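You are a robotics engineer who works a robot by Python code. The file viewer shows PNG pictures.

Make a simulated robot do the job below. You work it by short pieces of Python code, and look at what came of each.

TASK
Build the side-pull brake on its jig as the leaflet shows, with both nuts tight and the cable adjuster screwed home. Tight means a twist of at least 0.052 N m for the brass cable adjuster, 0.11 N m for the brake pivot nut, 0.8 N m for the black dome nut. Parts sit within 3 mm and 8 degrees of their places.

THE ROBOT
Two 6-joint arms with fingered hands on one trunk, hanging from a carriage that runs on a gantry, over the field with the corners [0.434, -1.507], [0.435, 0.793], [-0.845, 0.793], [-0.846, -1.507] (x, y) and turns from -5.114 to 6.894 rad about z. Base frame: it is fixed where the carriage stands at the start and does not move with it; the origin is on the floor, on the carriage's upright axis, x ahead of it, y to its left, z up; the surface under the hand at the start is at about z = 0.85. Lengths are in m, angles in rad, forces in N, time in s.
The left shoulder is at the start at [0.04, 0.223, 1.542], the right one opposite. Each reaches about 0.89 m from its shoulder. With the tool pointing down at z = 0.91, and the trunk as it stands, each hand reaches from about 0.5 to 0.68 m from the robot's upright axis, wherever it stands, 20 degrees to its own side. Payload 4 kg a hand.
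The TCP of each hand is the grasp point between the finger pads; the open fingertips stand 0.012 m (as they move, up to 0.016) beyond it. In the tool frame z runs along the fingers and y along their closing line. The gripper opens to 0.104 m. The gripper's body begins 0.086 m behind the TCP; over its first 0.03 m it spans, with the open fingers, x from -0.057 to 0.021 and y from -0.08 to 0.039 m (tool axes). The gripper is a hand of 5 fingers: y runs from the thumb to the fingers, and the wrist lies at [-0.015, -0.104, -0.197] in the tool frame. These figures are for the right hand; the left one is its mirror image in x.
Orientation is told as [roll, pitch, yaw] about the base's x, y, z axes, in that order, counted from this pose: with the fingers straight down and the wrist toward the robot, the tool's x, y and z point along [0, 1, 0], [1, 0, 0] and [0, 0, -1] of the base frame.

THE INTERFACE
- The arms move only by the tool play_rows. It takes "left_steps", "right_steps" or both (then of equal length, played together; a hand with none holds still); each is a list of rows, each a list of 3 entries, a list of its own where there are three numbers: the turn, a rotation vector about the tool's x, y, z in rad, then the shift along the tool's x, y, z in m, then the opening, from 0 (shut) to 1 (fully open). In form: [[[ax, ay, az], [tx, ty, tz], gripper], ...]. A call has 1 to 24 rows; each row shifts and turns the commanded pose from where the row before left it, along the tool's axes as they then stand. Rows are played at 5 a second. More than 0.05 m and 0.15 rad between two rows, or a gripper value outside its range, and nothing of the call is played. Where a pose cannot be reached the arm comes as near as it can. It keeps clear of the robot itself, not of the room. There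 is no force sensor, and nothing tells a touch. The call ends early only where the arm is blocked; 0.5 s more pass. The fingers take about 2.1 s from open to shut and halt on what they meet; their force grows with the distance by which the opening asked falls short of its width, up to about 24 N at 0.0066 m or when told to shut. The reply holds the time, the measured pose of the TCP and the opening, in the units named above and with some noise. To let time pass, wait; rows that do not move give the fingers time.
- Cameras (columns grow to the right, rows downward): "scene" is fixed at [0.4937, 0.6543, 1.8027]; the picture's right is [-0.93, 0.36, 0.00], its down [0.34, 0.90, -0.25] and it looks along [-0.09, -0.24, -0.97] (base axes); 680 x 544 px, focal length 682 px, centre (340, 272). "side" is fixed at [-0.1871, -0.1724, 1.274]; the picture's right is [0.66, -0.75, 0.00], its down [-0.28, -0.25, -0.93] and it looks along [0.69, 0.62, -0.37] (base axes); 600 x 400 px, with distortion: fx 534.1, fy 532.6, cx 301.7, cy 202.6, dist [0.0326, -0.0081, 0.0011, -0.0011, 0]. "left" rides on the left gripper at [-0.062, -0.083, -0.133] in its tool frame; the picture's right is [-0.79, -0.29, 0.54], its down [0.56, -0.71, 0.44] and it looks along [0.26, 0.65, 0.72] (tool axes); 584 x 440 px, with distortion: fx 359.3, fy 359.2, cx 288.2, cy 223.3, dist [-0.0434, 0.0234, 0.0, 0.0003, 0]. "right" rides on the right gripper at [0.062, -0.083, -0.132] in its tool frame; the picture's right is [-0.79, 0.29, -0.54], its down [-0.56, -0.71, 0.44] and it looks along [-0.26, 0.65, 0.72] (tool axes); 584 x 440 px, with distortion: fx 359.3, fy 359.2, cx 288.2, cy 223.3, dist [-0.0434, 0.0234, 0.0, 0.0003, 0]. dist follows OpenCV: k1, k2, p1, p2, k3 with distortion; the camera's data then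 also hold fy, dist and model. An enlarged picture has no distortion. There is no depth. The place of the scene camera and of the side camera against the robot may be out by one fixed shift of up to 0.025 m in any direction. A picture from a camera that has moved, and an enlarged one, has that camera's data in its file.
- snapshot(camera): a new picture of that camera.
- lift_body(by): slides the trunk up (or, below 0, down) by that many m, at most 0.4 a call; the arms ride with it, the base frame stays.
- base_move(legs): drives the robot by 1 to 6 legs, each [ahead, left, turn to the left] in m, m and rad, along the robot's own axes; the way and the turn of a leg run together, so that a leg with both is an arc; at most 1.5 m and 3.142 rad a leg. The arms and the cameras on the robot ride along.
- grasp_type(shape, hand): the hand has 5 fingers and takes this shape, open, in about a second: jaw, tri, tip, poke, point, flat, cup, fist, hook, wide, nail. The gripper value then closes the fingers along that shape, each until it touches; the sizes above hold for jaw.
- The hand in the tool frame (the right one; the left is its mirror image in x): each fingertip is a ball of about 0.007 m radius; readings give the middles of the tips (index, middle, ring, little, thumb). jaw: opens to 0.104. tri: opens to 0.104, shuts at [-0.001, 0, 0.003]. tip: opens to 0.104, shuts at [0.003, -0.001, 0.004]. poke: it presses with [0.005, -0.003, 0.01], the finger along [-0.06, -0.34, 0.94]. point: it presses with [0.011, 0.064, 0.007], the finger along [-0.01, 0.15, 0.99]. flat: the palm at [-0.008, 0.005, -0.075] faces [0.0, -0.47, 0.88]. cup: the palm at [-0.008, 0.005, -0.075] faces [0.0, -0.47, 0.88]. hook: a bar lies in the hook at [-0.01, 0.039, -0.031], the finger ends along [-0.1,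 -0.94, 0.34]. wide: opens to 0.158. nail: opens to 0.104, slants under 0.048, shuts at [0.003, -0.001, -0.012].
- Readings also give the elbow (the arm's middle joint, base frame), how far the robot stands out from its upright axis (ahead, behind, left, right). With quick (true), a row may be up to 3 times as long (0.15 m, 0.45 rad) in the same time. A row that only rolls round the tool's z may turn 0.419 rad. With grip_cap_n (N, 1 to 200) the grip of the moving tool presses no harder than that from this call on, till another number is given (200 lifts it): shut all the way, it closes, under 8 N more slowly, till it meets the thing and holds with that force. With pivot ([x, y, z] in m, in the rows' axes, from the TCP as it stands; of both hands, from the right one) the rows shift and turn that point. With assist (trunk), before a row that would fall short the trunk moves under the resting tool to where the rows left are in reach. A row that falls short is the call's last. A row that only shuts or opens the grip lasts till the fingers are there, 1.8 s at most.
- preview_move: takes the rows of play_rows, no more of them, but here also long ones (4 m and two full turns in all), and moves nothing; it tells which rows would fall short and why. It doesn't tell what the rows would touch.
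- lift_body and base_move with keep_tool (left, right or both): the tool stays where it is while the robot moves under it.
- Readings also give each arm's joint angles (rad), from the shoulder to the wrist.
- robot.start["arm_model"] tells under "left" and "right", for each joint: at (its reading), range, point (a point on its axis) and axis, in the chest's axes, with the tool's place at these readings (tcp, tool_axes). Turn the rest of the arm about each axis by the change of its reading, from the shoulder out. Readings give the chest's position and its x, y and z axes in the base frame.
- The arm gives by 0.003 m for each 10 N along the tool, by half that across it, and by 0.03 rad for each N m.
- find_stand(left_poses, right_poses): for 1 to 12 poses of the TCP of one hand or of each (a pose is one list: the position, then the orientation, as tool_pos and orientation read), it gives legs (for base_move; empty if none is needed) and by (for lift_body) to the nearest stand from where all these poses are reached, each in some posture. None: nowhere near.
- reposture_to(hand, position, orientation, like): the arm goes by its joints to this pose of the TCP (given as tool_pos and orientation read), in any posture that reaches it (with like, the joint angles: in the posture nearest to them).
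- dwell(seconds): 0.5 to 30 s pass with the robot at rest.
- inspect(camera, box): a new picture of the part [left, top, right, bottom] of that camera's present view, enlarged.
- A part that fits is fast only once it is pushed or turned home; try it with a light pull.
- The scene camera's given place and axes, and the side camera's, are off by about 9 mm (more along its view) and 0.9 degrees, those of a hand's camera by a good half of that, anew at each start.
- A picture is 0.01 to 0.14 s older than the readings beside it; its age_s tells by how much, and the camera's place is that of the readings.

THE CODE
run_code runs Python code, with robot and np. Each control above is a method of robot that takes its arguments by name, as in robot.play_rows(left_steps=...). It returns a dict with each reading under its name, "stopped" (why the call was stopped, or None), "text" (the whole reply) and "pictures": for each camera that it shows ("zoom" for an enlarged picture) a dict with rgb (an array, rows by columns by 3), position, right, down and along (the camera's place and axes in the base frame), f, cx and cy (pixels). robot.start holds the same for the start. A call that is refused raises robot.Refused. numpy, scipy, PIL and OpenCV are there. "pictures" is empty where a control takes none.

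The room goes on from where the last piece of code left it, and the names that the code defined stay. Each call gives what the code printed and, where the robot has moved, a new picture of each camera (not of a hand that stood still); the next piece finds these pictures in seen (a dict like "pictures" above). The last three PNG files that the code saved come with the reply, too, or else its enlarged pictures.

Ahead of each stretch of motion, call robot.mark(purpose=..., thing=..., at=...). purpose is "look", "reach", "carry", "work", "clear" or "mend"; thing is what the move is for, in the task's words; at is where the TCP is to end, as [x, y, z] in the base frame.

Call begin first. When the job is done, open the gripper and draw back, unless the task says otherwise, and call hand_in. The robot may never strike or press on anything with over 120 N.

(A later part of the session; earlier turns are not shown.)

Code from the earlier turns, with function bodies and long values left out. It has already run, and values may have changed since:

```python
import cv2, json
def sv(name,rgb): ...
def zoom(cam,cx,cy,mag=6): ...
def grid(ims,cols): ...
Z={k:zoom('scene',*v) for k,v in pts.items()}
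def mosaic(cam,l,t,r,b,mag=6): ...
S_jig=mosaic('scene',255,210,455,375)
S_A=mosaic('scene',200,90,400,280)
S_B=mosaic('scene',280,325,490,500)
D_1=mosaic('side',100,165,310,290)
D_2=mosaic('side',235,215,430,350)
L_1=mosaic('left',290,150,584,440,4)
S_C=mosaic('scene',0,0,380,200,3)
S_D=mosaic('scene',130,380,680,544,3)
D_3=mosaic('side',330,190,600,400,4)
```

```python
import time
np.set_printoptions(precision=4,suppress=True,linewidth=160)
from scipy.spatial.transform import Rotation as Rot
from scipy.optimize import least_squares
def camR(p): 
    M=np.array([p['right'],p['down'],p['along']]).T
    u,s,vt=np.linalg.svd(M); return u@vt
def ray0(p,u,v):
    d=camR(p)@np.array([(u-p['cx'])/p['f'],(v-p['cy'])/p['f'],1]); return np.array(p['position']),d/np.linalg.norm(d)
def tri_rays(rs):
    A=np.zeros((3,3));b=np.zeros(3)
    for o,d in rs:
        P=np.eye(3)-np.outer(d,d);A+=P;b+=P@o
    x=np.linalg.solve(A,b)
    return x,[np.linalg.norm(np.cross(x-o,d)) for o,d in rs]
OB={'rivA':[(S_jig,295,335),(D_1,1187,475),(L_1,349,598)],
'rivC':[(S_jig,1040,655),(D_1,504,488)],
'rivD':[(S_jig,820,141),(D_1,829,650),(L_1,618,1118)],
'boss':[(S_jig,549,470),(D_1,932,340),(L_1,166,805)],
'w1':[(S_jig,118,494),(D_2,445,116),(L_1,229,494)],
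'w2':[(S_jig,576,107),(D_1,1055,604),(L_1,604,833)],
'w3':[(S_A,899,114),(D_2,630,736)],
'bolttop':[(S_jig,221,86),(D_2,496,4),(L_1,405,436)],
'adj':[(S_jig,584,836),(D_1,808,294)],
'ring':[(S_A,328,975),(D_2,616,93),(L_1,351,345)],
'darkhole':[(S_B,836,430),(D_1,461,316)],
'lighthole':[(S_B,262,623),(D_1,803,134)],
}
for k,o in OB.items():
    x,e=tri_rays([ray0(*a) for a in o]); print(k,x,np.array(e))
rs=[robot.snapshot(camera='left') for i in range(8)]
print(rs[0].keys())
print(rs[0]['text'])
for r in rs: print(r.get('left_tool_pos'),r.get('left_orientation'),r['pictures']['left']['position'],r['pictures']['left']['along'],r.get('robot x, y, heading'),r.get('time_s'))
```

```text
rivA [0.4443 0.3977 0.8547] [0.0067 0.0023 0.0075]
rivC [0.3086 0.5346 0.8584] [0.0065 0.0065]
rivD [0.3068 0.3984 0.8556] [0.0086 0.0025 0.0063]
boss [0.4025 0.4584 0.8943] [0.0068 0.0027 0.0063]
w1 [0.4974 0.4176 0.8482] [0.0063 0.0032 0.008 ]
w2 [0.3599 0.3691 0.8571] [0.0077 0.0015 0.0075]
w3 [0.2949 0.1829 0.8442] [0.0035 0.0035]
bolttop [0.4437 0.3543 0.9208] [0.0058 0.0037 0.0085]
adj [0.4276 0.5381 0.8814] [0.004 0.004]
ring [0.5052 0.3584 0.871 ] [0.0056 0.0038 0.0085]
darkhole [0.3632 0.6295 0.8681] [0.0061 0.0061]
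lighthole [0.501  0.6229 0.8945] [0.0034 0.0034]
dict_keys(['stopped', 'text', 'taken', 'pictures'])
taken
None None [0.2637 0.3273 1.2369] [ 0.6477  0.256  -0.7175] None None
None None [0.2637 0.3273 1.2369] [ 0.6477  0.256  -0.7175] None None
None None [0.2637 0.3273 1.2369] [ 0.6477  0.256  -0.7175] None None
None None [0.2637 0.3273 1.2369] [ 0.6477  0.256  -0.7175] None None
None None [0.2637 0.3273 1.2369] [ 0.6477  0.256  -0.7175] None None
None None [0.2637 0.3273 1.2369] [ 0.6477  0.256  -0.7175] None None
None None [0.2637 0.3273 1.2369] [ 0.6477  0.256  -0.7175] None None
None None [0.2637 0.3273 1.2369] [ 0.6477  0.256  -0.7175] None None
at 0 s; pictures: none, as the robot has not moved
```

```python
import os
print(os.getcwd(), os.cpu_count())
lib = r'''
import numpy as np, cv2
from scipy.spatial.transform import Rotation as Rot
from scipy.optimize import least_squares
R0=np.array([[0,1,0],[1,0,0],[0,0,-1.]]).T
def rv(v): return Rot.from_rotvec(np.asarray(v,float)).as_matrix()
def Rx(a): return rv([a,0,0])
def Ry(a): return rv([0,a,0])
def Rz(a): return rv([0,0,a])
def rpy2R(o): return Rot.from_euler('xyz',o).as_matrix()@R0
def R2rpy(R): return Rot.from_matrix(R@R0.T).as_euler('xyz')
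def logR(R): return Rot.from_matrix(R).as_rotvec()
def rod(a,t):
    K=np.array([[0,-a[2],a[1]],[a[2],0,-a[0]],[-a[1],a[0],0]])
    return np.eye(3)+np.sin(t)*K+(1-np.cos(t))*(K@K)
class Arm:
    def __init__(s,m):
        s.idx=[0,1,3,4,5,6]
        s.at=np.array(m['at'])[s.idx]; s.rng=np.array(m['range'])[s.idx]
        s.pt=np.array(m['point'])[s.idx]; ax=np.array(m['axis'])[s.idx]; s.ax=ax/np.linalg.norm(ax,axis=1)[:,None]
        s.tcp=np.array(m['tcp']); u,_,vt=np.linalg.svd(np.array(m['tool_axes']).T); s.R=u@vt
    def fk(s,q,full=False):
        R=np.eye(3);t=np.zeros(3);P=[];A=[]
        for i in range(6):
            P.append(R@s.pt[i]+t);A.append(R@s.ax[i])
            Ri=rod(s.ax[i],q[i]-s.at[i]); t=t+R@(s.pt[i]-Ri@s.pt[i]); R=R@Ri
        p=R@s.tcp+t
        if full: return p,R@s.R,np.array(P),np.array(A)
        return p,R@s.R
    def jac(s,q):
        p,R,P,A=s.fk(q,True)
        return p,R,np.vstack([np.cross(A,p-P).T,A.T])
    def ik(s,p,R,q0,it=40,lim=True):
        q=np.array(q0,float)
        for k in range(it):
            pp,RR,J=s.jac(q)
            E=R@RR.T; w=0.5*np.array([E[2,1]-E[1,2],E[0,2]-E[2,0],E[1,0]-E[0,1]])
            if np.trace(E)<1.5: w=logR(E)
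            e=np.r_[p-pp,0.3*w]
            n=np.linalg.norm(e)
            if n<2e-5: return q,True
            J=J.copy();J[3:]*=0.3
            dq=J.T@np.linalg.solve(J@J.T+(1e-6+0.02*n*n)*np.eye(6),e)
            m=np.abs(dq).max()
            if m>0.4: dq*=0.4/m
            q=q+dq
            if lim: q=np.clip(q,s.rng[:,0],s.rng[:,1])
        return q,False
    def margin(s,q): return np.minimum(q-s.rng[:,0],s.rng[:,1]-q).min()
'''
open('lib.py','w').write(lib); exec(lib)
ARM={h:Arm(robot.start['arm_model'][h]) for h in ('left','right')}
for h in ARM:
    q=np.array(robot.start[h+'_joint angles'])[ARM[h].idx]
    p,R,P,A=ARM[h].fk(q,True); print(h,p,R2rpy(R)); print(P); print('wrist in tool',R.T@(P[4]-p),R.T@(P[5]-p),R.T@A[5])
```

```text
/workdir/runs/start0 2
left [ 0.347   0.3885 -0.4359] [ 0.0002  0.0013 -0.0001]
[[ 0.04    0.1523  0.    ]
 [ 0.04    0.223   0.    ]
 [-0.065   0.4783 -0.2076]
 [ 0.0287  0.4501 -0.2407]
 [ 0.2428  0.4035 -0.2385]
 [ 0.2759  0.4035 -0.2825]]
wrist in tool [ 0.015  -0.1044 -0.1972] [ 0.015  -0.0713 -0.1533] [-0.0001 -0.6018 -0.7987]
right [ 0.6177  0.0794 -0.5604] [0.0004 0.0002 0.0001]
[[ 0.04   -0.1524  0.    ]
 [ 0.04   -0.223   0.    ]
 [ 0.3103 -0.0957 -0.1734]
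 [ 0.376  -0.0578 -0.2436]
 [ 0.5132  0.0643 -0.3631]
 [ 0.5463  0.0643 -0.407 ]]
wrist in tool [-0.015  -0.1045 -0.1973] [-0.015  -0.0714 -0.1534] [-0.      0.6018  0.7986]
at 0 s; pictures: none, as the robot has not moved
```

```python
def proj0(p,X):
    c=camR(p).T@(np.asarray(X)-p['position']); return np.array([p['cx']+p['f']*c[0]/c[2],p['cy']+p['f']*c[1]/c[2]])
def crop(p,u,v,w,h=None,s=1):
    h=h or w
    M=np.array([[s,0,w/2-s*u],[0,s,h/2-s*v]],float)
    d={k:p[k] for k in p if k!='rgb'}
    d['rgb']=cv2.warpAffine(p['rgb'],M,(w,h),flags=cv2.INTER_CUBIC)
    d['f']=p['f']*s; d['cx']=s*p['cx']+M[0,2]; d['cy']=s*p['cy']+M[1,2]
    return d
def bright(im,g=0.7): return (255*(im/255.)**g).astype(np.uint8)
z=zoom('side',213,255,8)
sv('a.png',bright(cv2.resize(z['rgb'],None,fx=2,fy=2,interpolation=cv2.INTER_CUBIC)))
z1=zoom('side',265,85,4); z2=zoom('side',550,175,4)
sv('b.png',grid([z1['rgb'],z2['rgb']],2))
```

```text
at 0 s; pictures: a.png, b.png
```

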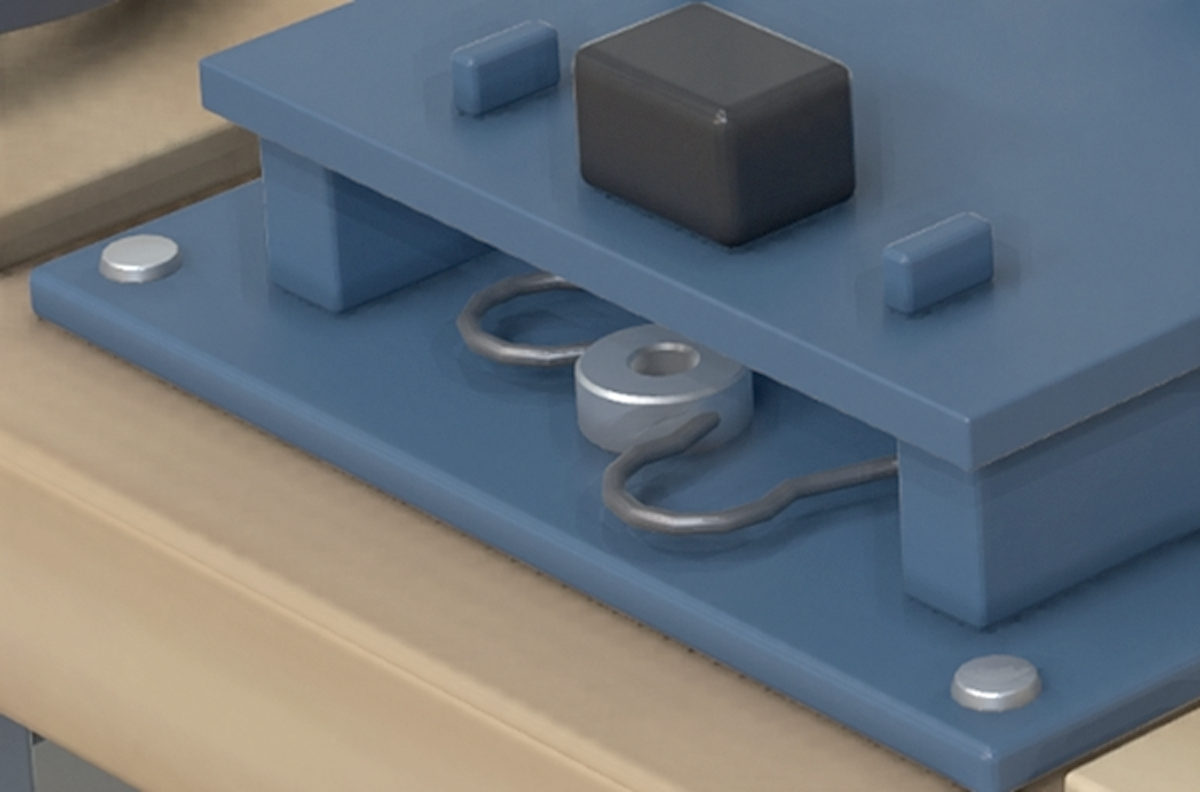

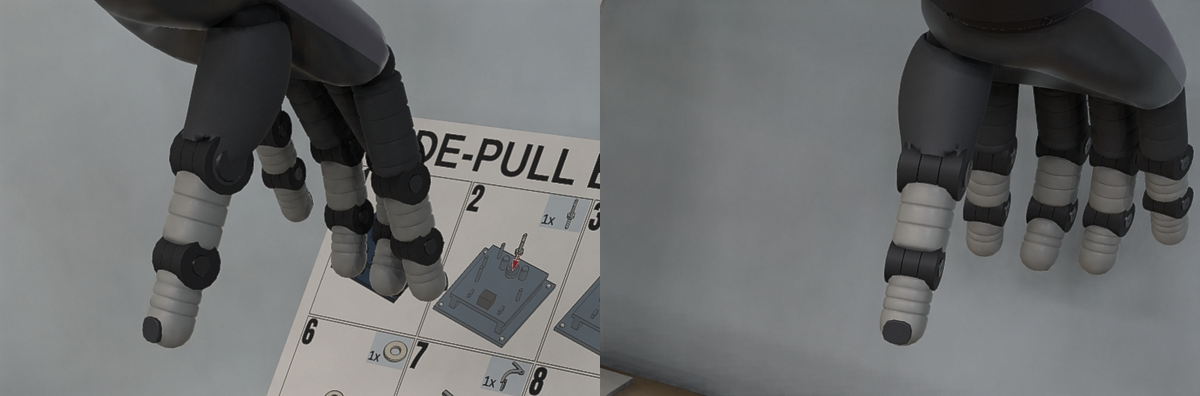

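```python
lib2=r'''
from scipy.ndimage import map_coordinates, gaussian_filter
from scipy.sparse import lil_matrix
POSES={}   # id -> (p,R) tool pose reading
DP={}      # id -> fitted correction
CAM0={}; CAMD={c:np.zeros(6) for c in ('scene','side','left','right')}
OBS=[]     # (cam,poseid,name,xn,yn,sigma)
PTS={}; FIX={}
def campose(cam,pid=None,camd=None,dp=None):
    d=CAMD[cam] if camd is None else camd
    c,Rc=CAM0[cam]; c=c+d[:3]; Rc=rv(d[3:])@Rc
    if cam in('scene','side'): return c,Rc
    p,R=toolpose(pid,dp)
    return p+R@c,R@Rc
def toolpose(pid,dp=None):
    p,R=POSES[pid]
    e=DP.get(pid,np.zeros(6)) if dp is None else dp
    return p+e[:3],rv(e[3:])@R
def proj(v,X):
    c,R=campose(v['cam'],v.get('pid')); Y=(np.asarray(X,float)-c)@R
    return np.stack([v['cx']+v['f']*Y[...,0]/Y[...,2],v['cy']+v['f']*Y[...,1]/Y[...,2]],-1)
def ray(v,u,w):
    c,R=campose(v['cam'],v.get('pid')); d=R@np.array([(u-v['cx'])/v['f'],(w-v['cy'])/v['f'],1]); return c,d/np.linalg.norm(d)
def onz(v,u,w,z):
    c,d=ray(v,u,w); return c+d*(z-c[2])/d[2]
def tri(*obs):
    x,e=tri_rays([ray(*o) for o in obs]); return x,np.round(np.array(e)*1000,2)
def addobs(v,name,u,w,s=1.5):
    OBS.append((v['cam'],v.get('pid'),name,(u-v['cx'])/v['f'],(w-v['cy'])/v['f'],s/v['f']))
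def solveBA(verbose=True,sp=0.0004,sr=0.0012):
    names=sorted({o[2] for o in OBS if o[2] not in FIX})
    for n in names:
        if n not in PTS:
            rs=[]
            for o in OBS:
                if o[2]==n:
                    c,R=campose(o[0],o[1]); d=R@np.array([o[3],o[4],1]); rs.append((c,d/np.linalg.norm(d)))
            PTS[n]=tri_rays(rs)[0]
    pids=sorted({o[1] for o in OBS if o[1] is not None}|{FIX[o[2]][0] for o in OBS if o[2] in FIX})
    cams=['scene','side','left','right']
    x0=np.r_[np.concatenate([CAMD[c] for c in cams]),np.concatenate([DP.get(i,np.zeros(6)) for i in pids]),np.concatenate([PTS[n] for n in names])]
    pi={i:24+6*k for k,i in enumerate(pids)}; ni={n:24+6*len(pids)+3*k for k,n in enumerate(names)}
    sig=np.r_[[.017]*3,[.012]*3,[.017]*3,[.012]*3,[.004]*3,[.008]*3,[.004]*3,[.008]*3,([sp]*3+[sr]*3)*len(pids)]
    def res(x):
        cache={}; r=[]
        for cam,pid,n,a,b,s in OBS:
            if (cam,pid) not in cache:
                k=cams.index(cam); cache[cam,pid]=campose(cam,pid,x[6*k:6*k+6],None if pid is None else x[pi[pid]:pi[pid]+6])
            c,R=cache[cam,pid]
            if n in FIX:
                i,t=FIX[n]; p,Rt=toolpose(i,x[pi[i]:pi[i]+6]); X=p+Rt@t
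            else: X=x[ni[n]:ni[n]+3]
            Y=(X-c)@R; r+=[(Y[0]/Y[2]-a)/s,(Y[1]/Y[2]-b)/s]
        return np.r_[r,x[:len(sig)]/sig]
    s=least_squares(res,x0,x_scale=1e-3,loss='soft_l1',f_scale=2.5,max_nfev=30)
    x=s.x
    for k,c in enumerate(cams): CAMD[c]=x[6*k:6*k+6].copy()
    for i in pids: DP[i]=x[pi[i]:pi[i]+6].copy()
    for n in names: PTS[n]=x[ni[n]:ni[n]+3].copy()
    r=res(x)[:2*len(OBS)].reshape(-1,2)
    if verbose:
        C=np.linalg.inv(s.jac.T@s.jac); sd=np.sqrt(np.diag(C))
        print('rms',np.sqrt((r**2).mean()).round(2),'n',len(OBS))
        for k,c in enumerate(cams): print(c,(CAMD[c]*1000).round(1),(sd[6*k:6*k+6]*1000).round(1))
        for o,e in zip(OBS,r):
            if np.abs(e).max()>2.5: print('  big',o[:3],e.round(1))
        if verbose>1:
            for n in names: print(n,PTS[n],(sd[ni[n]:ni[n]+3]*1000).round(1))
def basis(n):
    n=np.asarray(n,float);n=n/np.linalg.norm(n); a=np.cross([0,1,0] if abs(n[1])<0.9 else [1,0,0],n); a/=np.linalg.norm(a); return a,np.cross(n,a)
def circ(c,r,n=(0,0,1),N=72,a0=0,a1=360):
    a,b=basis(n); t=np.radians(np.linspace(a0,a1,N+1)); return np.asarray(c)+r*(np.cos(t)[:,None]*a+np.sin(t)[:,None]*b)
def draw(v,curves,im=None,col=(0,255,0)):
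    im=np.ascontiguousarray(v['rgb']).copy() if im is None else im
    for C in curves:
        P=proj(v,np.atleast_2d(C))
        if len(P)==1:
            cv2.drawMarker(im,tuple(int(round(k)) for k in P[0]),col,cv2.MARKER_CROSS,9,1)
        else: cv2.polylines(im,[np.round(P*16).astype(np.int32)],False,col,1,cv2.LINE_AA,4)
    return im
def blob(v,u,w,rad,thr=None,dark=False):
    """ellipse fit to outer outline of the bright blob round (u,w)"""
    g=cv2.GaussianBlur(v['rgb'].astype(np.float32),(0,0),0.8)[...,2]
    x0,y0=int(max(u-rad,0)),int(max(w-rad,0)); s=g[y0:int(w+rad),x0:int(u+rad)]
    s=cv2.resize(s,None,fx=4,fy=4,interpolation=cv2.INTER_CUBIC)
    if thr is None: thr=cv2.threshold(np.clip(s,0,255).astype(np.uint8),0,255,cv2.THRESH_OTSU)[0]
    m=((s<thr) if dark else (s>thr)).astype(np.uint8)
    cs,_=cv2.findContours(m,cv2.RETR_EXTERNAL,cv2.CHAIN_APPROX_NONE)
    c=max(cs,key=cv2.contourArea); (a,b),(d1,d2),an=cv2.fitEllipse(c)
    return x0+(a-1.5)/4,y0+(b-1.5)/4,d1/4,d2/4
'''
open('lib2.py','w').write(lib2); exec(lib2)
st=robot.start
for c in ('scene','side'): CAM0[c]=(np.array(st['pictures'][c]['position']),camR(st['pictures'][c]))
for h in ('left','right'):
    p=np.array(st[h+'_tool_pos']);R=rpy2R(st[h+'_orientation']); POSES[h+'0']=(p,R)
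    CAM0[h]=(R.T@(st['pictures'][h]['position']-p),R.T@camR(st['pictures'][h])); print(CAM0[h][0]); print(CAM0[h][1].T)
for v in (S_jig,S_A,S_B,S_C,S_D): v['cam']='scene'
for v in (D_1,D_2,D_3,z1,z2): v['cam']='side'
L_1['cam']='left';L_1['pid']='left0'
for k in ('rivA','rivC','rivD','w1','w2','w3'):
    for v,u,w in OB[k]:
        if k=='rivD' and v is S_jig: continue
        if k=='w1' and v is D_2: addobs(v,k,u,w,2); continue
        b=blob(v,u,w,48 if k[0]=='w' else 26); print(k,v['cam'],(u,w),np.round(b,1))
        addobs(v,k,b[0],b[1],1.5 if k[0]=='w' else 2.5)
for k in ('boss','bolttop','ring','darkhole','lighthole','adj'):
    for v,u,w in OB[k]: addobs(v,k,u,w,2.5)
for h,z,pp in (('left',z1,[(428,283),(388,277),(349,261),(297,205),(170,326)]),('right',z2,[(385,239),(444,252),(498,255),(571,228),(303,324)])):
    for i,(u,w) in enumerate(pp):
        FIX[f'{h}0_{i}']=(h+'0',np.array(st[h+'_fingertips'][i])); addobs(z,f'{h}0_{i}',u,w,4)
def addpair(n,*obs,s=3):
    for o in obs: addobs(o[0],n,o[1],o[2],s)
addpair('wheelhub',(S_C,833,224),(D_3,402,478))
addpair('barhole1',(S_C,535,139),(D_3,881,483))
addpair('barhole2',(S_C,506,64),(D_3,1039,539))
addpair('riv2a',(S_C,693,105),(D_3,777,631))
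addpair('riv2b',(S_C,804,69),(D_3,697,731))
addpair('pegS',(S_A,416,532),(D_2,781,276),(L_1,793,299))
addpair('tube',(S_A,506,724),(D_2,606,225),(L_1,606,427))
addpair('peg1',(S_A,1007,711),(D_2,197,324),(L_1,732,932))
addpair('post1',(S_jig,643,229),(D_1,935,398))
addpair('post2',(S_jig,807,556),(D_1,711,296))
addpair('post3',(S_jig,693,647),(D_1,774,279))
addpair('post4',(S_jig,545,641),(D_1,879,239))
addpair('pegD',(S_B,697,452),(D_1,559,241))
addpair('pegD2',(S_B,843,652),(D_1,424,222))
solveBA(2)
```

```text
[-0.0604 -0.083  -0.13  ]
[[-0.7904 -0.2861  0.5417]
 [ 0.5562 -0.7057  0.4389]
 [ 0.2567  0.6482  0.7169]]
[ 0.0616 -0.081  -0.1343]
[[-0.7898  0.2891 -0.5409]
 [-0.5576 -0.7059  0.4369]
 [-0.2555  0.6466  0.7187]]
rivA scene (295, 335) [294.7 335.   30.3  32.5]
rivA side (1187, 475) [1186.7  474.6   16.9   25.5]
rivA left (349, 598) [349.  597.9  26.9  27.1]
rivC scene (1040, 655) [1047.3  653.6   18.    30.5]
rivC side (504, 488) [507.1 493.9  44.7  63.7]
rivD side (829, 650) [826.4 650.4  18.5  29.9]
rivD left (618, 1118) [ 623.8 1128.2   19.    26.9]
w1 scene (118, 494) [118.2 493.7  62.8  65.3]
w1 left (229, 494) [228.9 493.3  43.6  49.7]
w2 scene (576, 107) [575.6 106.   60.4  63.8]
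w2 side (1055, 604) [1054.1  605.2   30.7   60.1]
w2 left (604, 833) [604.3 832.3  64.7  72.8]
w3 scene (899, 114) [899.1 113.4  53.9  60.7]
w3 side (630, 736) [628.9 736.8  47.6  73.7]
rms 0.31 n 71
scene [-4.4  7.6  4.7  2.2  7.4 -7.6] [7.9 6.9 5.9 5.6 7.5 5.5]
side [ 8.5 20.7 -9.3 -4.6 -0.6  1.9] [2.6 4.9 4.9 4.6 4.9 5.4]
left [ 1.2 -1.8 -5.2 -2.1  3.2 -6.9] [3.2 3.  1.9 5.8 6.  5.5]
right [-0. -0.  0.  0.  0.  0.] [4. 4. 4. 8. 8. 8.]
adj [0.4179 0.5445 0.8782] [4.1 4.8 3. ]
barhole1 [0.4961 0.0043 0.8679] [5.4 1.7 3.5]
barhole2 [ 0.4969 -0.0442  0.8678] [5.5 1.5 3.6]
bolttop [0.4356 0.3603 0.9221] [4.1 3.4 2.6]
boss [0.3958 0.4648 0.8935] [3.9 4.2 2.8]
darkhole [0.355  0.6365 0.8642] [3.9 5.5 3.2]
lighthole [0.4923 0.6299 0.8894] [4.6 5.6 3.2]
peg1 [0.3206 0.3603 0.871 ] [3.4 3.5 3. ]
pegD [0.3886 0.6299 0.8813] [4.  5.5 3.1]
pegD2 [0.3746 0.682  0.878 ] [4.1 5.8 3.2]
pegS [0.439  0.265  0.8719] [4.3 2.9 3. ]
post1 [0.3555 0.4217 0.9027] [3.6 3.9 2.7]
post2 [0.3505 0.5078 0.9093] [3.6 4.5 2.7]
post3 [0.3813 0.5167 0.9024] [3.8 4.6 2.8]
post4 [0.4123 0.5047 0.909 ] [4.  4.5 2.8]
ring [0.4966 0.3647 0.8735] [4.6 3.6 2.9]
riv2a [0.4121 0.0053 0.8548] [4.8 1.8 3.7]
riv2b [0.3502 0.0052 0.8546] [4.4 1.9 3.8]
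rivA [0.4367 0.4039 0.8561] [4.2 3.9 3. ]
rivC [0.2985 0.5406 0.8552] [3.5 4.8 3.1]
rivD [0.2979 0.4041 0.8564] [3.3 3.8 3.1]
tube [0.4354 0.3195 0.8698] [4.2 3.3 3. ]
w1 [0.4897 0.4238 0.8498] [4.5 4.1 3. ]
w2 [0.3525 0.3749 0.8582] [3.6 3.6 3. ]
w3 [0.2819 0.1913 0.8494] [3.4 2.6 3.3]
wheelhub [0.3707 0.1144 0.8824] [4.2 2.2 3.3]
at 0 s; pictures: none, as the robot has not moved
```

```python
OBS[:]=[o for o in OBS if o[2] not in('rivC','rivD')]
addpair('rivC',(S_jig,1040.5,655),(D_1,504,487),s=2)
addpair('rivD',(D_1,829,649),(L_1,618,1118),s=2)
solveBA(1)
def ortho(v,x0,x1,y0,y1,z,ppm=5,gridmm=10,g=0.7):
    # picture: up = +x, left = +y
    xs=x1-np.arange(int((x1-x0)*1000*ppm))/ppm/1000; ys=y1-np.arange(int((y1-y0)*1000*ppm))/ppm/1000
    X=np.stack([np.repeat(xs[:,None],len(ys),1),np.repeat(ys[None],len(xs),0),np.full((len(xs),len(ys)),z)],-1)
    P=proj(v,X).astype(np.float32); im=bright(cv2.remap(v['rgb'],P[...,0],P[...,1],cv2.INTER_CUBIC),g)
    if gridmm:
        for x in np.arange(np.ceil(x0*1000/gridmm)*gridmm,x1*1000,gridmm):
            r=int(round((x1*1000-x)*ppm)); cv2.line(im,(0,r),(8,r),(255,255,0)); cv2.putText(im,'%d'%x,(10,r+4),0,0.38,(255,255,0))
            for y in np.arange(np.ceil(y0*1000/gridmm)*gridmm,y1*1000,gridmm):
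                cv2.circle(im,(int(round((y1*1000-y)*ppm)),r),1,(0,255,0),-1)
        for y in np.arange(np.ceil(y0*1000/gridmm)*gridmm,y1*1000,gridmm):
            c=int(round((y1*1000-y)*ppm)); cv2.line(im,(c,0),(c,8),(255,255,0)); cv2.putText(im,'%d'%y,(c-12,20),0,0.38,(255,255,0))
    return im
sv('a.png',ortho(S_jig,0.28,0.45,0.385,0.56,0.883,5))
# leaflet top view
lz=zoom('left',378,175,6)
sv('b.png',bright(lz['rgb']))
sv('c.png',bright(Z[14]['rgb']))
```

```text
rms 0.24 n 71
scene [-0.1  6.4  7.3  4.1 11.4 -8.8] [7.9 6.9 5.9 5.6 7.5 5.5]
side [  8.3  20.8 -10.   -4.3  -1.5   1.7] [2.6 4.9 4.9 4.6 4.9 5.4]
left [ 1.  -2.  -6.2 -1.6  3.8 -6.6] [3.2 3.  1.9 5.8 6.  5.5]
right [ 0. -0.  0.  0. -0.  0.] [4. 4. 4. 8. 8. 8.]
at 0 s; pictures: a.png, b.png, c.png
```

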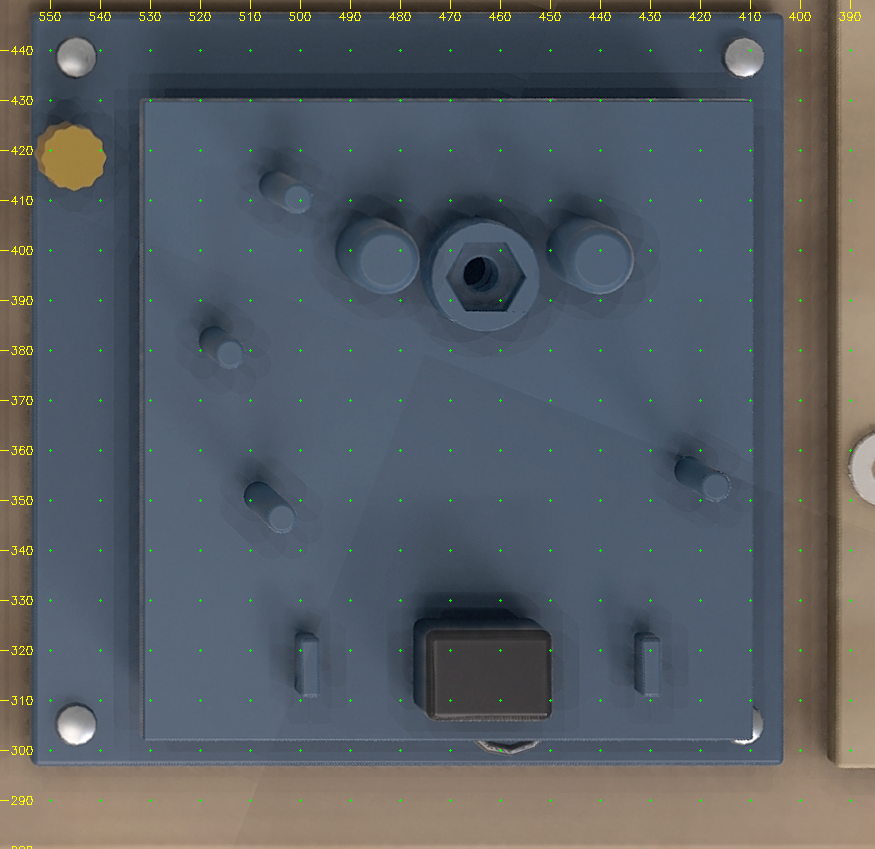

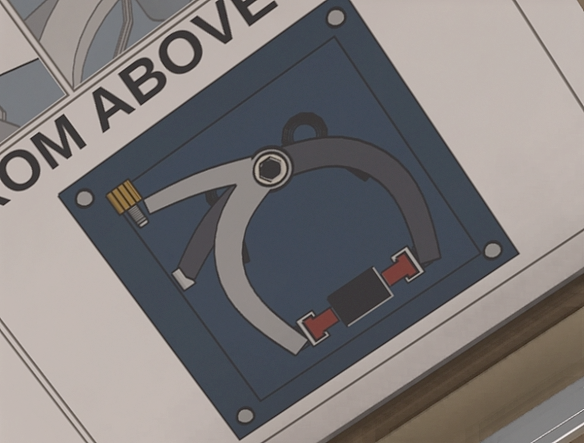

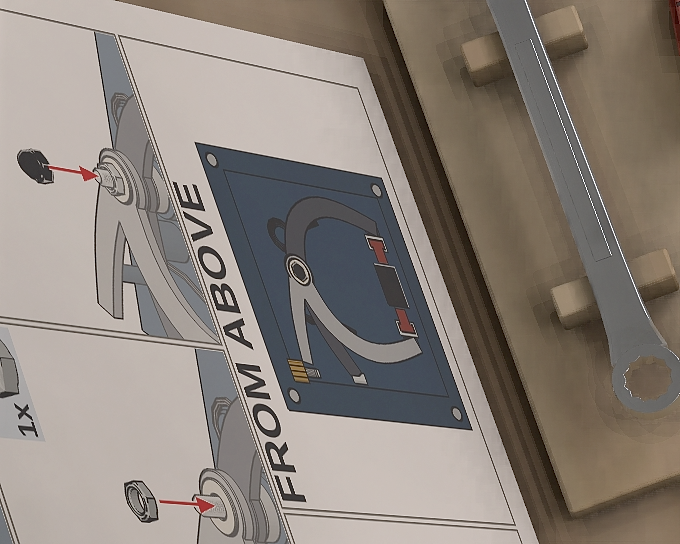

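```python
rA,rC,rD=PTS['rivA'],PTS['rivC'],PTS['rivD']; rB=onz(S_jig,501,864,rA[2]); print(rA,rB,rC,rD,PTS['boss'])
def topx(X): return [(0.56-X[1])*5000,(0.45-X[0])*5000]
H=cv2.getPerspectiveTransform(np.float32([[336,17],[84,198],[245,416],[492,250]]),np.float32([topx(r) for r in (rA,rB,rC,rD)]))
im=bright(cv2.warpPerspective(lz['rgb'],H,(875,850),flags=cv2.INTER_CUBIC),0.6)
H2=cv2.getPerspectiveTransform(np.float32([[211,160],[294,396],[456,413],[376,190]]),np.float32([topx(r) for r in (rA,rB,rC,rD)]))
im2=bright(cv2.warpPerspective(Z[14]['rgb'],H2,(875,850),flags=cv2.INTER_CUBIC),0.6)
for i in (im,im2):
  for x in range(290,450,10):
    cv2.putText(i,str(x),(2,(450-x)*5+4),0,0.38,(255,255,0))
    for y in range(390,560,10): cv2.circle(i,((560-y)*5,(450-x)*5),1,(0,255,0),-1)
  for y in range(390,560,10): cv2.putText(i,str(y),((560-y)*5-12,12),0,0.38,(255,255,0))
sv('a.png',grid([im,im2],2))
sv('b.png',grid([ortho(S_B,0.27,0.41,0.56,0.71,0.866,5),ortho(S_B,0.38,0.52,0.59,0.74,0.889,5)],2))
SC=dict(st['pictures']['scene'],cam='scene'); SD=dict(st['pictures']['side'],cam='side')
for n,a,b in (('topR',(34,161),(463,85)),('botR',(207,199),(405,254)),('botL',(306,474),(237,193)),('rwtop',(394,518),(177,134)),('rwbot',(470,466),(127,272))):
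    print(n,tri((SC,*a),(SD,*b)))
print('deck corners',tri((S_jig,1029,598),(D_1,528,411)),tri((S_jig,833,131),(D_1,821,548)),tri((S_jig,328,316),(D_1,1157,395)))
print('base corners',tri((S_jig,1086,678),(D_1,464,495)),tri((S_jig,840,103),(D_1,830,677)),tri((S_jig,251,318),(D_1,1228,481)))
print('hub',onz(D_1,704,526,0.861),onz(D_1,704,526,0.862))
print('loopR',onz(D_1,690,583,0.857),onz(S_jig,920,312,0.857),'loopL',onz(D_1,630,517,0.857))
```

```text
[0.4369 0.404  0.8561] [0.4369 0.5413 0.8561] [0.2996 0.5414 0.8567] [0.2997 0.4046 0.8558] [0.396  0.465  0.8935]
topR (array([0.6871, 0.254 , 1.114 ]), array([1.03, 1.03]))
botR (array([0.5362, 0.2524, 0.8511]), array([1.23, 1.23]))
botL (array([0.5374, 0.6749, 0.853 ]), array([1.49, 1.49]))
rwtop (array([0.4537, 0.7555, 0.9861]), array([0., 0.]))
rwbot (array([0.3041, 0.758 , 0.7238]), array([0.99, 0.99]))
deck corners (array([0.3023, 0.5313, 0.8828]), array([0.16, 0.16])) (array([0.3017, 0.4095, 0.8825]), array([0.81, 0.81])) (array([0.4296, 0.4092, 0.882 ]), array([0.16, 0.16]))
base corners (array([0.2915, 0.55  , 0.8543]), array([0.19, 0.19])) (array([0.2914, 0.3959, 0.8544]), array([0.62, 0.62])) (array([0.4451, 0.3955, 0.8538]), array([0.06, 0.06]))
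hub [0.3167 0.4741 0.861 ] [0.3154 0.4725 0.862 ]
loopR [0.2975 0.4573 0.857 ] [0.2937 0.4533 0.857 ] loopL [0.3113 0.4998 0.857 ]
at 0 s; pictures: a.png, b.png
```

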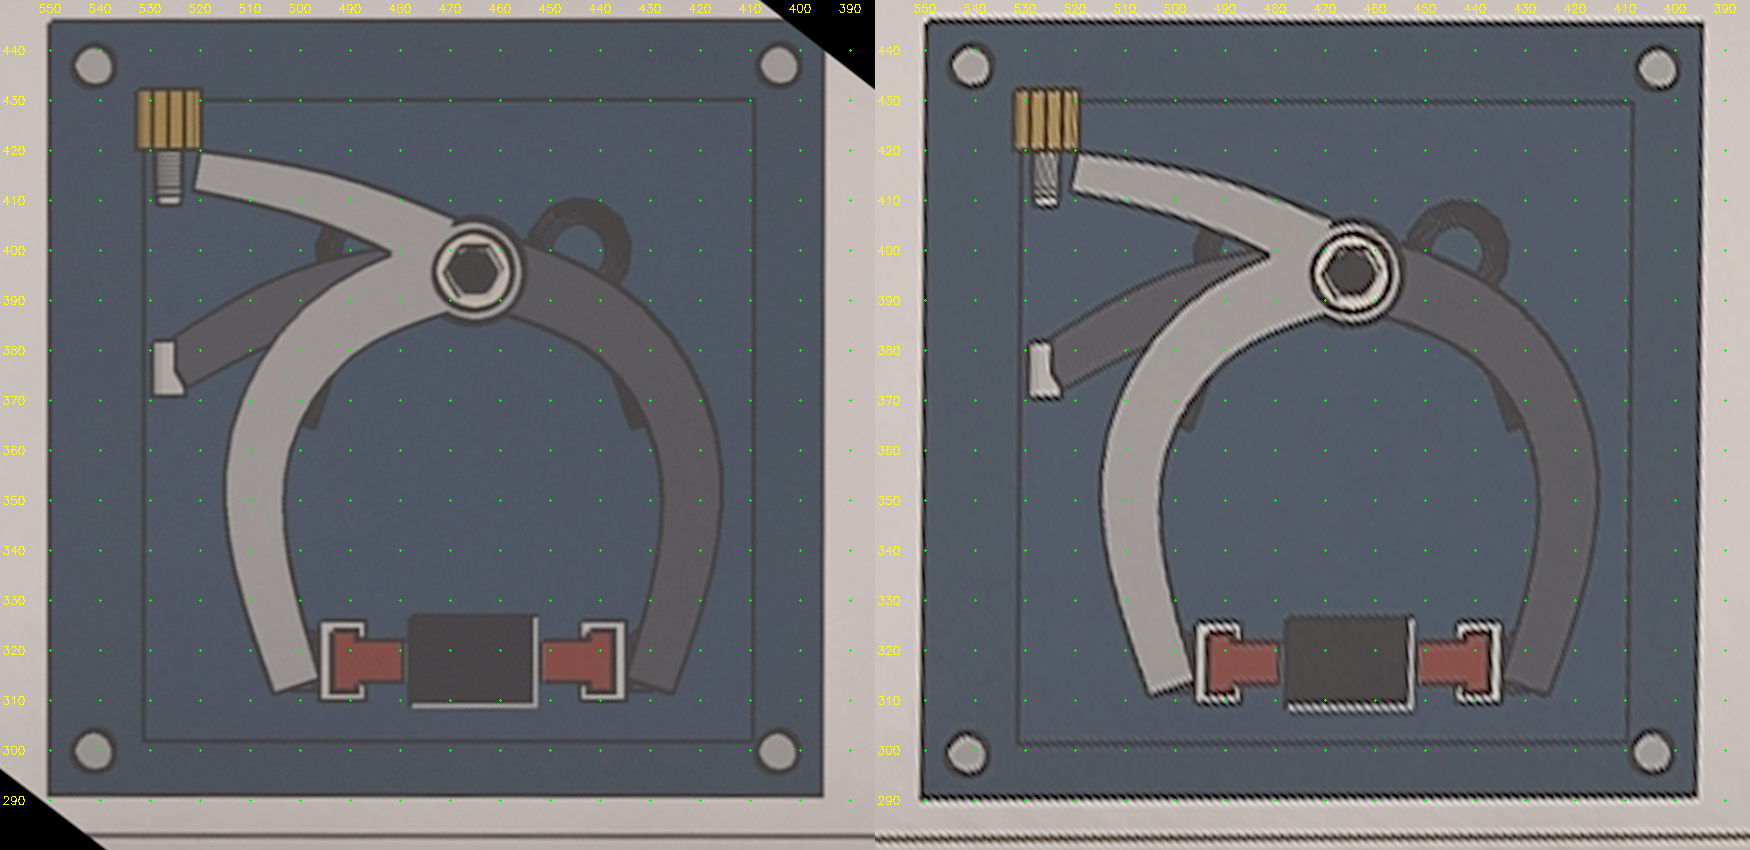

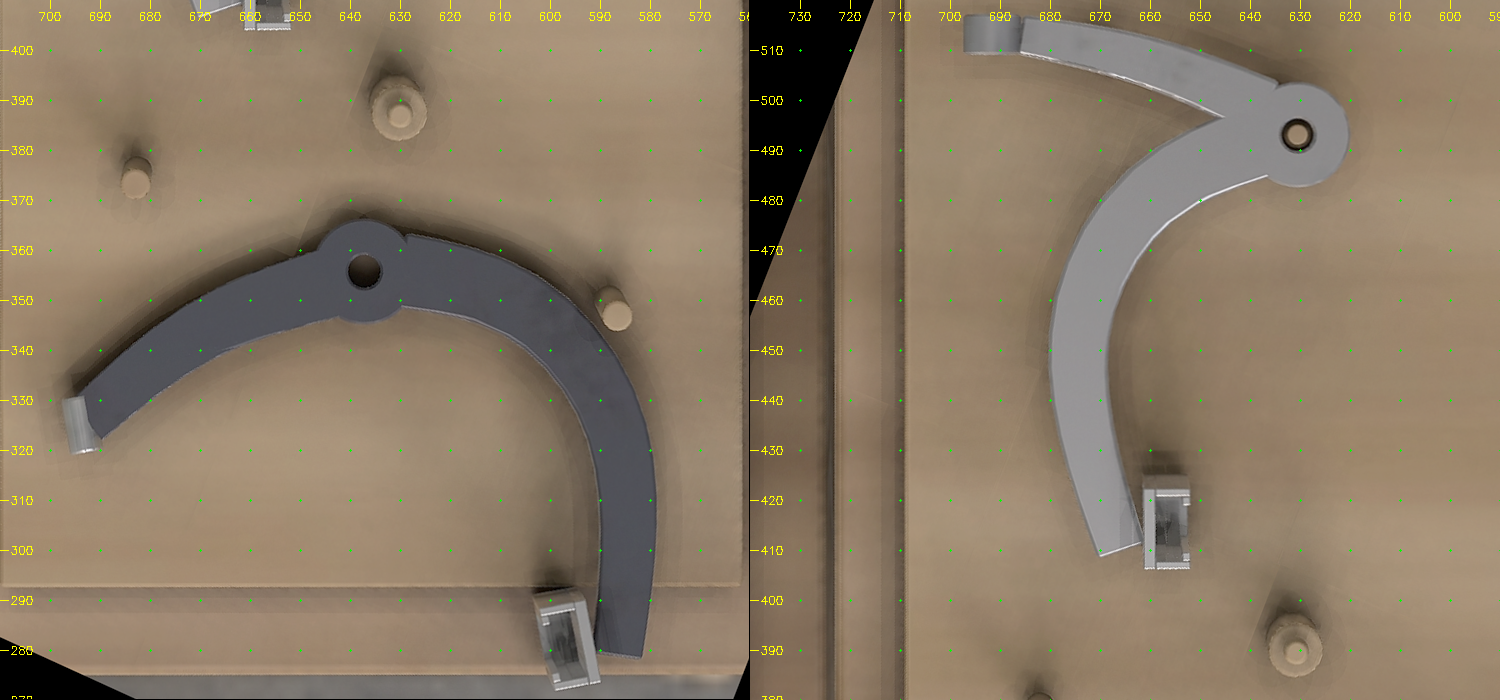

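```python
rng=np.random.default_rng(0)
def allik(arm,p,R,n=14):
    sols=[]
    for k in range(n):
        q0=rng.uniform(arm.rng[:,0],arm.rng[:,1]); q,ok=arm.ik(p,R,q0,50)
        if ok and not any(np.abs(q-s).max()<0.05 for s in sols): sols.append(q)
    return sols
def yawrange(arm,p,q,y0,Rb=R0,step=0.1,mg=0.08):
    out=[]
    for sg in(-1,1):
        qq=q.copy();y=y0
        while abs(y-y0)<7:
            q2,ok=arm.ik(p,Rz(y+sg*step)@Rb,qq,12)
            if not ok or arm.margin(q2)<mg or np.abs(q2-qq).max()>0.5 or q2[2]<0.3: break
            qq=q2;y+=sg*step
        out.append(y)
    return out
A=ARM['left']; qL=np.array(st['left_joint angles'])[A.idx]
t0=time.time()
for dz in (0.08,0,-0.1,-0.2):
  print('dz',dz)
  for (dx,dy) in ((0.396,0.465),(0.45,0.3),(0.45,0.15),(0.35,0.3),(0.35,0.15),(0.25,0.3),(0.3,0.1),(0.5,0.2),(0.2,0.2)):
    p=np.array([dx,dy,0.93-1.542-dz]); q,ok=A.ik(p,R0,qL,80)
    print('   ',(dx,dy),ok,q.round(2),np.round(np.degrees(yawrange(A,p,q,0))) if ok else None)
print(time.time()-t0)
```

```text
dz 0.08
    (0.396, 0.465) True [-0.05  0.4   1.12  0.71 -0.48 -0.38] [-46. 120.]
    (0.45, 0.3) True [ 0.02  0.06  1.14  0.1  -0.52 -0.05] [-74. 103.]
    (0.45, 0.15) True [ 0.02 -0.23  1.05 -0.43 -0.45  0.26] [-97.  69.]
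    (0.35, 0.3) True [-0.27  0.07  1.41  0.09 -0.5  -0.02] [-160.  160.]
    (0.35, 0.15) True [-0.27 -0.27  1.33 -0.4  -0.43  0.15] [-178.   34.]
    (0.25, 0.3) True [-0.52  0.08  1.56  0.08 -0.39 -0.  ] [-160.  160.]
    (0.3, 0.1) True [-0.39 -0.39  1.33 -0.64 -0.33  0.28] [0. 0.]
    (0.5, 0.2) True [ 0.17 -0.12  0.91 -0.26 -0.45  0.18] [-69.  63.]
    (0.2, 0.2) True [-0.64 -0.19  1.58 -0.18 -0.3  -0.01] [-166.   57.]
dz 0
    (0.396, 0.465) True [-0.21  0.51  1.49  0.56 -0.64 -0.07] [-97. 178.]
    (0.45, 0.3) True [-0.08  0.08  1.52  0.08 -0.79 -0.01] [-138.  160.]
    (0.45, 0.15) True [-0.08 -0.3   1.45 -0.33 -0.74  0.05] [-155.    6.]
    (0.35, 0.3) True [-0.37  0.09  1.76  0.07 -0.75  0.03] [-132.  149.]
    (0.35, 0.15) True [-0.36 -0.37  1.7  -0.31 -0.69 -0.07] [0. 0.]
    (0.25, 0.3) True [-0.64  0.11  1.9   0.05 -0.61  0.06] [-132.  149.]
    (0.3, 0.1) False [-0.5  -0.4   1.74 -0.41 -0.57 -0.16] None
    (0.5, 0.2) True [ 0.07 -0.16  1.34 -0.19 -0.76  0.05] [-109.  109.]
    (0.2, 0.2) True [-0.76 -0.27  1.95 -0.09 -0.53 -0.19] [-126.    6.]
dz -0.1
    (0.396, 0.465) True [-0.35  0.73  1.83  0.54 -0.78  0.24] [-109.  126.]
    (0.45, 0.3) True [-0.1   0.1   1.86  0.08 -1.11  0.03] [-103.  120.]
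    (0.45, 0.15) False [-0.09 -0.4   1.79 -0.34 -1.04 -0.1 ] None
    (0.35, 0.3) True [-0.41  0.14  2.1   0.08 -1.05  0.08] [-109.  120.]
    (0.35, 0.15) False [-0.39 -0.4   2.05 -0.32 -0.98 -0.29] None
    (0.25, 0.3) True [-0.74  0.18  2.25  0.04 -0.87  0.15] [-120.  120.]
    (0.3, 0.1) False [-0.53 -0.4   2.14 -0.41 -0.87 -0.59] None
    (0.5, 0.2) True [ 0.05 -0.21  1.69 -0.2  -1.09 -0.03] [-115.   29.]
    (0.2, 0.2) False [-0.85 -0.4   2.33 -0.04 -0.82 -0.41] None
dz -0.2
    (0.396, 0.465) True [-0.66  1.29  2.06  0.45 -0.61  0.9 ] [ 0. 92.]
    (0.45, 0.3) True [-0.04  0.14  2.12  0.11 -1.43  0.07] [-92.  97.]
    (0.45, 0.15) False [-0.01 -0.4   2.04 -0.43 -1.33 -0.24] None
    (0.35, 0.3) True [-0.37  0.22  2.39  0.12 -1.37  0.16] [-103.  103.]
    (0.35, 0.15) False [-0.25 -0.4   2.33 -0.5  -1.29 -0.57] None
    (0.25, 0.3) False [-0.79  0.33  2.51  0.05 -1.13  0.3 ] None
    (0.3, 0.1) False [-0.15 -0.4   2.44 -1.02 -0.92 -1.2 ] None
    (0.5, 0.2) True [ 0.13 -0.27  1.93 -0.24 -1.4  -0.09] [-86.   6.]
    (0.2, 0.2) False [-0.84 -0.4   2.51 -0.07 -1.17 -0.61] None
0.5971980094909668
at 0 s; pictures: none, as the robot has not moved
```

```python
lib3=r'''
CMD={}; GRIP={'left':1.0,'right':1.0}; LAST={}; NP=[0]; CUR={}; LOG=[]
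def note_reading(r):
    LAST.clear(); LAST.update(r); NP[0]+=1
    for h in('left','right'):
        if h+'_tool_pos' in r:
            pid=f'{h}{NP[0]}'; POSES[pid]=(np.array(r[h+'_tool_pos']),rpy2R(r[h+'_orientation'])); CUR[h]=pid
    LOG.append({k:v for k,v in r.items() if k not in('pictures','text')}|{'cmd':{h:CMD[h] for h in CMD},'n':NP[0]})
def show(h='left'):
    r=LAST;p,R=POSES[CUR[h]]
    print(CUR[h],'t',r['time_s'],'pos',p,'rpy',np.degrees(r[h+'_orientation']).round(1),'w',r[h+'_width'],'| pos-cmd mm',((p-CMD[h][0])*1000).round(1),'rot mrad',(logR(R@CMD[h][1].T)*1000).round(1),'stopped',r['stopped'])
def tips(h='left'): return np.array(LAST[h+'_fingertips'])
def mkrows(h,poses,start=None):
    p,R=start or CMD[h]; rows=[]
    for p2,R2,g in poses:
        a=logR(R.T@R2); t=R.T@(np.asarray(p2)-p)
        a[np.abs(a)<1e-9]=0; t[np.abs(t)<1e-9]=0
        rows.append([[float(k) for k in a],[float(k) for k in t],float(np.clip(g,0,1))]); p,R=np.asarray(p2,float),R2
    return rows
def path(h,way,v=0.035,w=0.12,blend=0.35,nmin=2,start=None,g0=None,ease=True):
    """smooth poses through way points (p,R,g); corners rounded"""
    p,R=start or CMD[h]; g=GRIP[h] if g0 is None else g0
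    W=[(p,R,g)]
    for a in way:
        W.append((W[-1][0] if a[0] is None else np.array(a[0],float),W[-1][1] if a[1] is None else a[1],W[-1][2] if len(a)<3 or a[2] is None else a[2]))
    seg=[]
    for a,b in zip(W[:-1],W[1:]):
        d=b[0]-a[0]; r=logR(b[1]@a[1].T); seg.append((d,r,b[2]-a[2],max(np.linalg.norm(d)/v,np.linalg.norm(r)/w,abs(b[2]-a[2])/0.1,0.3)))
    T=np.r_[0,np.cumsum([s[3] for s in seg])]
    bl=[0]+[blend*min(seg[i][3],seg[i+1][3]) for i in range(len(seg)-1)]+[0]
    def ramp(x,b): return max(x,0) if b==0 or abs(x)>=b else (x+b)**2/(4*b)
    def at(t):
        p=W[0][0].copy();R=W[0][1];g=W[0][2]
        for i,(d,r,dg,L) in enumerate(seg):
            f=(ramp(t-T[i],bl[i])-ramp(t-T[i+1],bl[i+1]))/L; p=p+f*d; R=rv(f*r)@R; g+=f*dg
        return p,R,g
    n=max(nmin,int(np.ceil(T[-1]))+(2 if ease else 0))
    sp=np.ones(n)
    if ease and n>=4: sp[0]=sp[-1]=0.35; sp[1]=sp[-2]=0.75 if n>4 else 0.9
    ts=np.cumsum(sp)/sp.sum()*T[-1]
    return [at(t) for t in ts]
def qnow(h): return np.array(LAST[h+'_joint angles'])[ARM[h].idx]
def chest():
    return np.array(LAST['chest position']),np.array(LAST['chest axes']).T
def check(h,poses,q=None,ch=None):
    q=qnow(h) if q is None else q; c,Rc=ch or chest(); mg=9; Q=[]
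    for i,(p,R,g) in enumerate(poses):
        q2,ok=ARM[h].ik(Rc.T@(p-c),Rc.T@R,q,30)
        if not ok: print('IK fails at',i,p,q2.round(2)); return None
        mg=min(mg,ARM[h].margin(q2)); Q.append(q2); q=q2
    return np.array(Q),mg
def play(h,poses,quiet=False,**kw):
    for k in range(0,len(poses),24):
        ps=poses[k:k+24]
        r=robot.play_rows(**{h+'_steps':mkrows(h,ps)},**kw)
        CMD[h]=(np.array(ps[-1][0],float),ps[-1][1]); GRIP[h]=float(np.clip(ps[-1][2],0,1)); note_reading(r)
        if r['stopped']:
            print('STOPPED',r['stopped']); print(r['text']); break
    if not quiet: show(h)
    return r
def go(h,way,quiet=False,cap=None,**kw):
    ps=path(h,way,**kw)
    if check(h,ps) is None: raise RuntimeError('unreachable')
    return play(h,ps,quiet,**({} if cap is None else {'grip_cap_n':cap}))
def grip(h,g,cap=None,n=1,quiet=False):
    return play(h,[(CMD[h][0],CMD[h][1],g)]*n,quiet,**({} if cap is None else {'grip_cap_n':cap}))
def shape(h,s):
    r=robot.grasp_type(shape=s,hand=h); GRIP[h]=1.0; note_reading(r); return r
def mark(purpose,thing,at): robot.mark(purpose=purpose,thing=thing,at=[float(k) for k in at])
WH={'scene':(680,544),'side':(600,400),'left':(584,440),'right':(584,440)}
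def view(cam,X=None,mag=6,px=None):
    b=st['pictures'][cam]; v=dict(cam=cam,pid=CUR.get(cam),f=b['f'],cx=b['cx'],cy=b['cy'])
    u,w=proj(v,X) if px is None else px
    z=dict(zoom(cam,u,w,mag)); z['cam']=cam; z['pid']=CUR.get(cam); return z
def hexa(c,af,ang):
    t=ang+np.arange(7)*np.pi/3; r=af/np.sqrt(3); return np.asarray(c)+r*np.stack([np.cos(t),np.sin(t),0*t],1)
def up(v,X,half=60,s=4):
    u,w=proj(v,X); return crop(v,u,w,int(2*half*s),int(2*half*s),s)
'''
open('lib3.py','w').write(lib3); exec(lib3)
for h in ('left','right'):
    CMD[h]=(ARM[h].tcp+np.array([0,0,1.542]),R0.copy()); CUR[h]=h+'0'
LAST.update(st)
b=PTS['bolttop']; print(b)
c=np.array([b[0],b[1],0.8915])
ims=[]
for v,half,s in ((S_A,60,4),(D_2,60,4),(L_1,60,4)):
    u=up(v,c,half,s); u['rgb']=bright(u['rgb'])
    ims.append(draw(u,[hexa(c,0.013,np.radians(20)),c-[0,0,0.004],c]))
sv('a.png',grid(ims,3))
```

```text
[0.4359 0.3603 0.9221]
at 0 s; pictures: a.png
```

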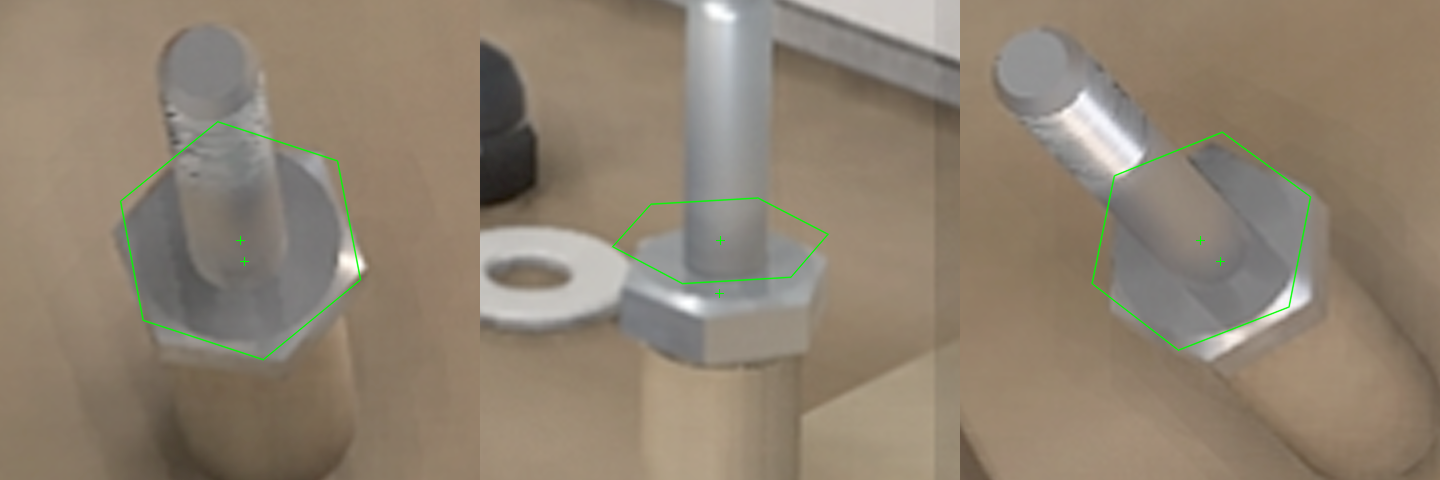

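```python
mark('reach','brake centre bolt',[0.436,0.360,0.955])
r=shape('left','tri'); print(tips()); show()
r=go('left',[([0.425,0.362,1.0],R0,0.6),([0.436,0.360,0.955],R0,0.35)])
print(r['text'])
p,R=POSES[CUR['left']]; pic=r['pictures'].get('left'); print(r['pictures'].keys())
if pic is not None: print(R.T@(pic['position']-p),(R.T@camR(pic)).T)
```

```text
[[-0.0103  0.0579  0.0031]
 [ 0.0101  0.0594  0.004 ]
 [ 0.0258 -0.0078 -0.0504]
 [ 0.0418 -0.0116 -0.0554]
 [-0.0003 -0.0592  0.0016]]
left1 t 0.9 pos [0.3465 0.3876 1.1068] rpy [ 0.   0.1 -0.1] w 0.1037 | pos-cmd mm [-0.8 -0.6  0.3] rot mrad [ 0.  1. -1.] stopped None
left2 t 3.2 pos [0.4359 0.3591 0.9554] rpy [ 0.   0.1 -0.1] w 0.0374 | pos-cmd mm [-0.1 -0.9  0.4] rot mrad [ 0.  1. -1.] stopped None
time_s: 3.2
left_tool_pos: [0.4359, 0.3591, 0.9554]
left_orientation: [0.0, 0.001, -0.001]
left_width: 0.0374
left_shape: tri
left_fingertips: [[-0.0069, 0.0225, 0.0028], [0.0095, 0.0259, 0.003], [0.0263, -0.0067, -0.0561], [0.0416, -0.0101, -0.062], [0.0005, -0.0248, 0.0032]]
left_joint angles: [-0.134, 0.25, 0.0, 1.623, 0.239, -0.84, 0.016]
left_elbow: [0.0251, 0.3081, 1.2089]
right_tool_pos: [0.617, 0.0786, 0.9801]
right_orientation: [-0.001, 0.0, 0.0]
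right_width: 0.1033
right_shape: jaw
right_fingertips: [[0.0112, 0.0577, 0.0025], [-0.0098, 0.0583, 0.0038], [-0.0308, 0.0591, 0.0002], [-0.0547, 0.0553, -0.0176], [-0.0003, -0.0592, 0.0024]]
right_joint angles: [0.906, -0.379, 0.0, 0.154, 2.403, 0.559, -2.382]
right_elbow: [0.3074, -0.0968, 1.3682]
left joints allow a turn about the tool's z of: [2.793, -2.967]
trunk travel left (down, up): [-0.715, 0.085]
robot x, y, heading: [-0.0018, -0.0036, 0.003]
stands out: [0.694, 0.094, 0.421, 0.295]
chest position: [-0.0003, 0.0009, 1.541]
chest axes: [[1.0, 0.0, 0.0], [0.0, 1.0, 0.0], [0.0, 0.0, 1.0]]
dict_keys([])
at 3 s; pictures: scene, left, side
```

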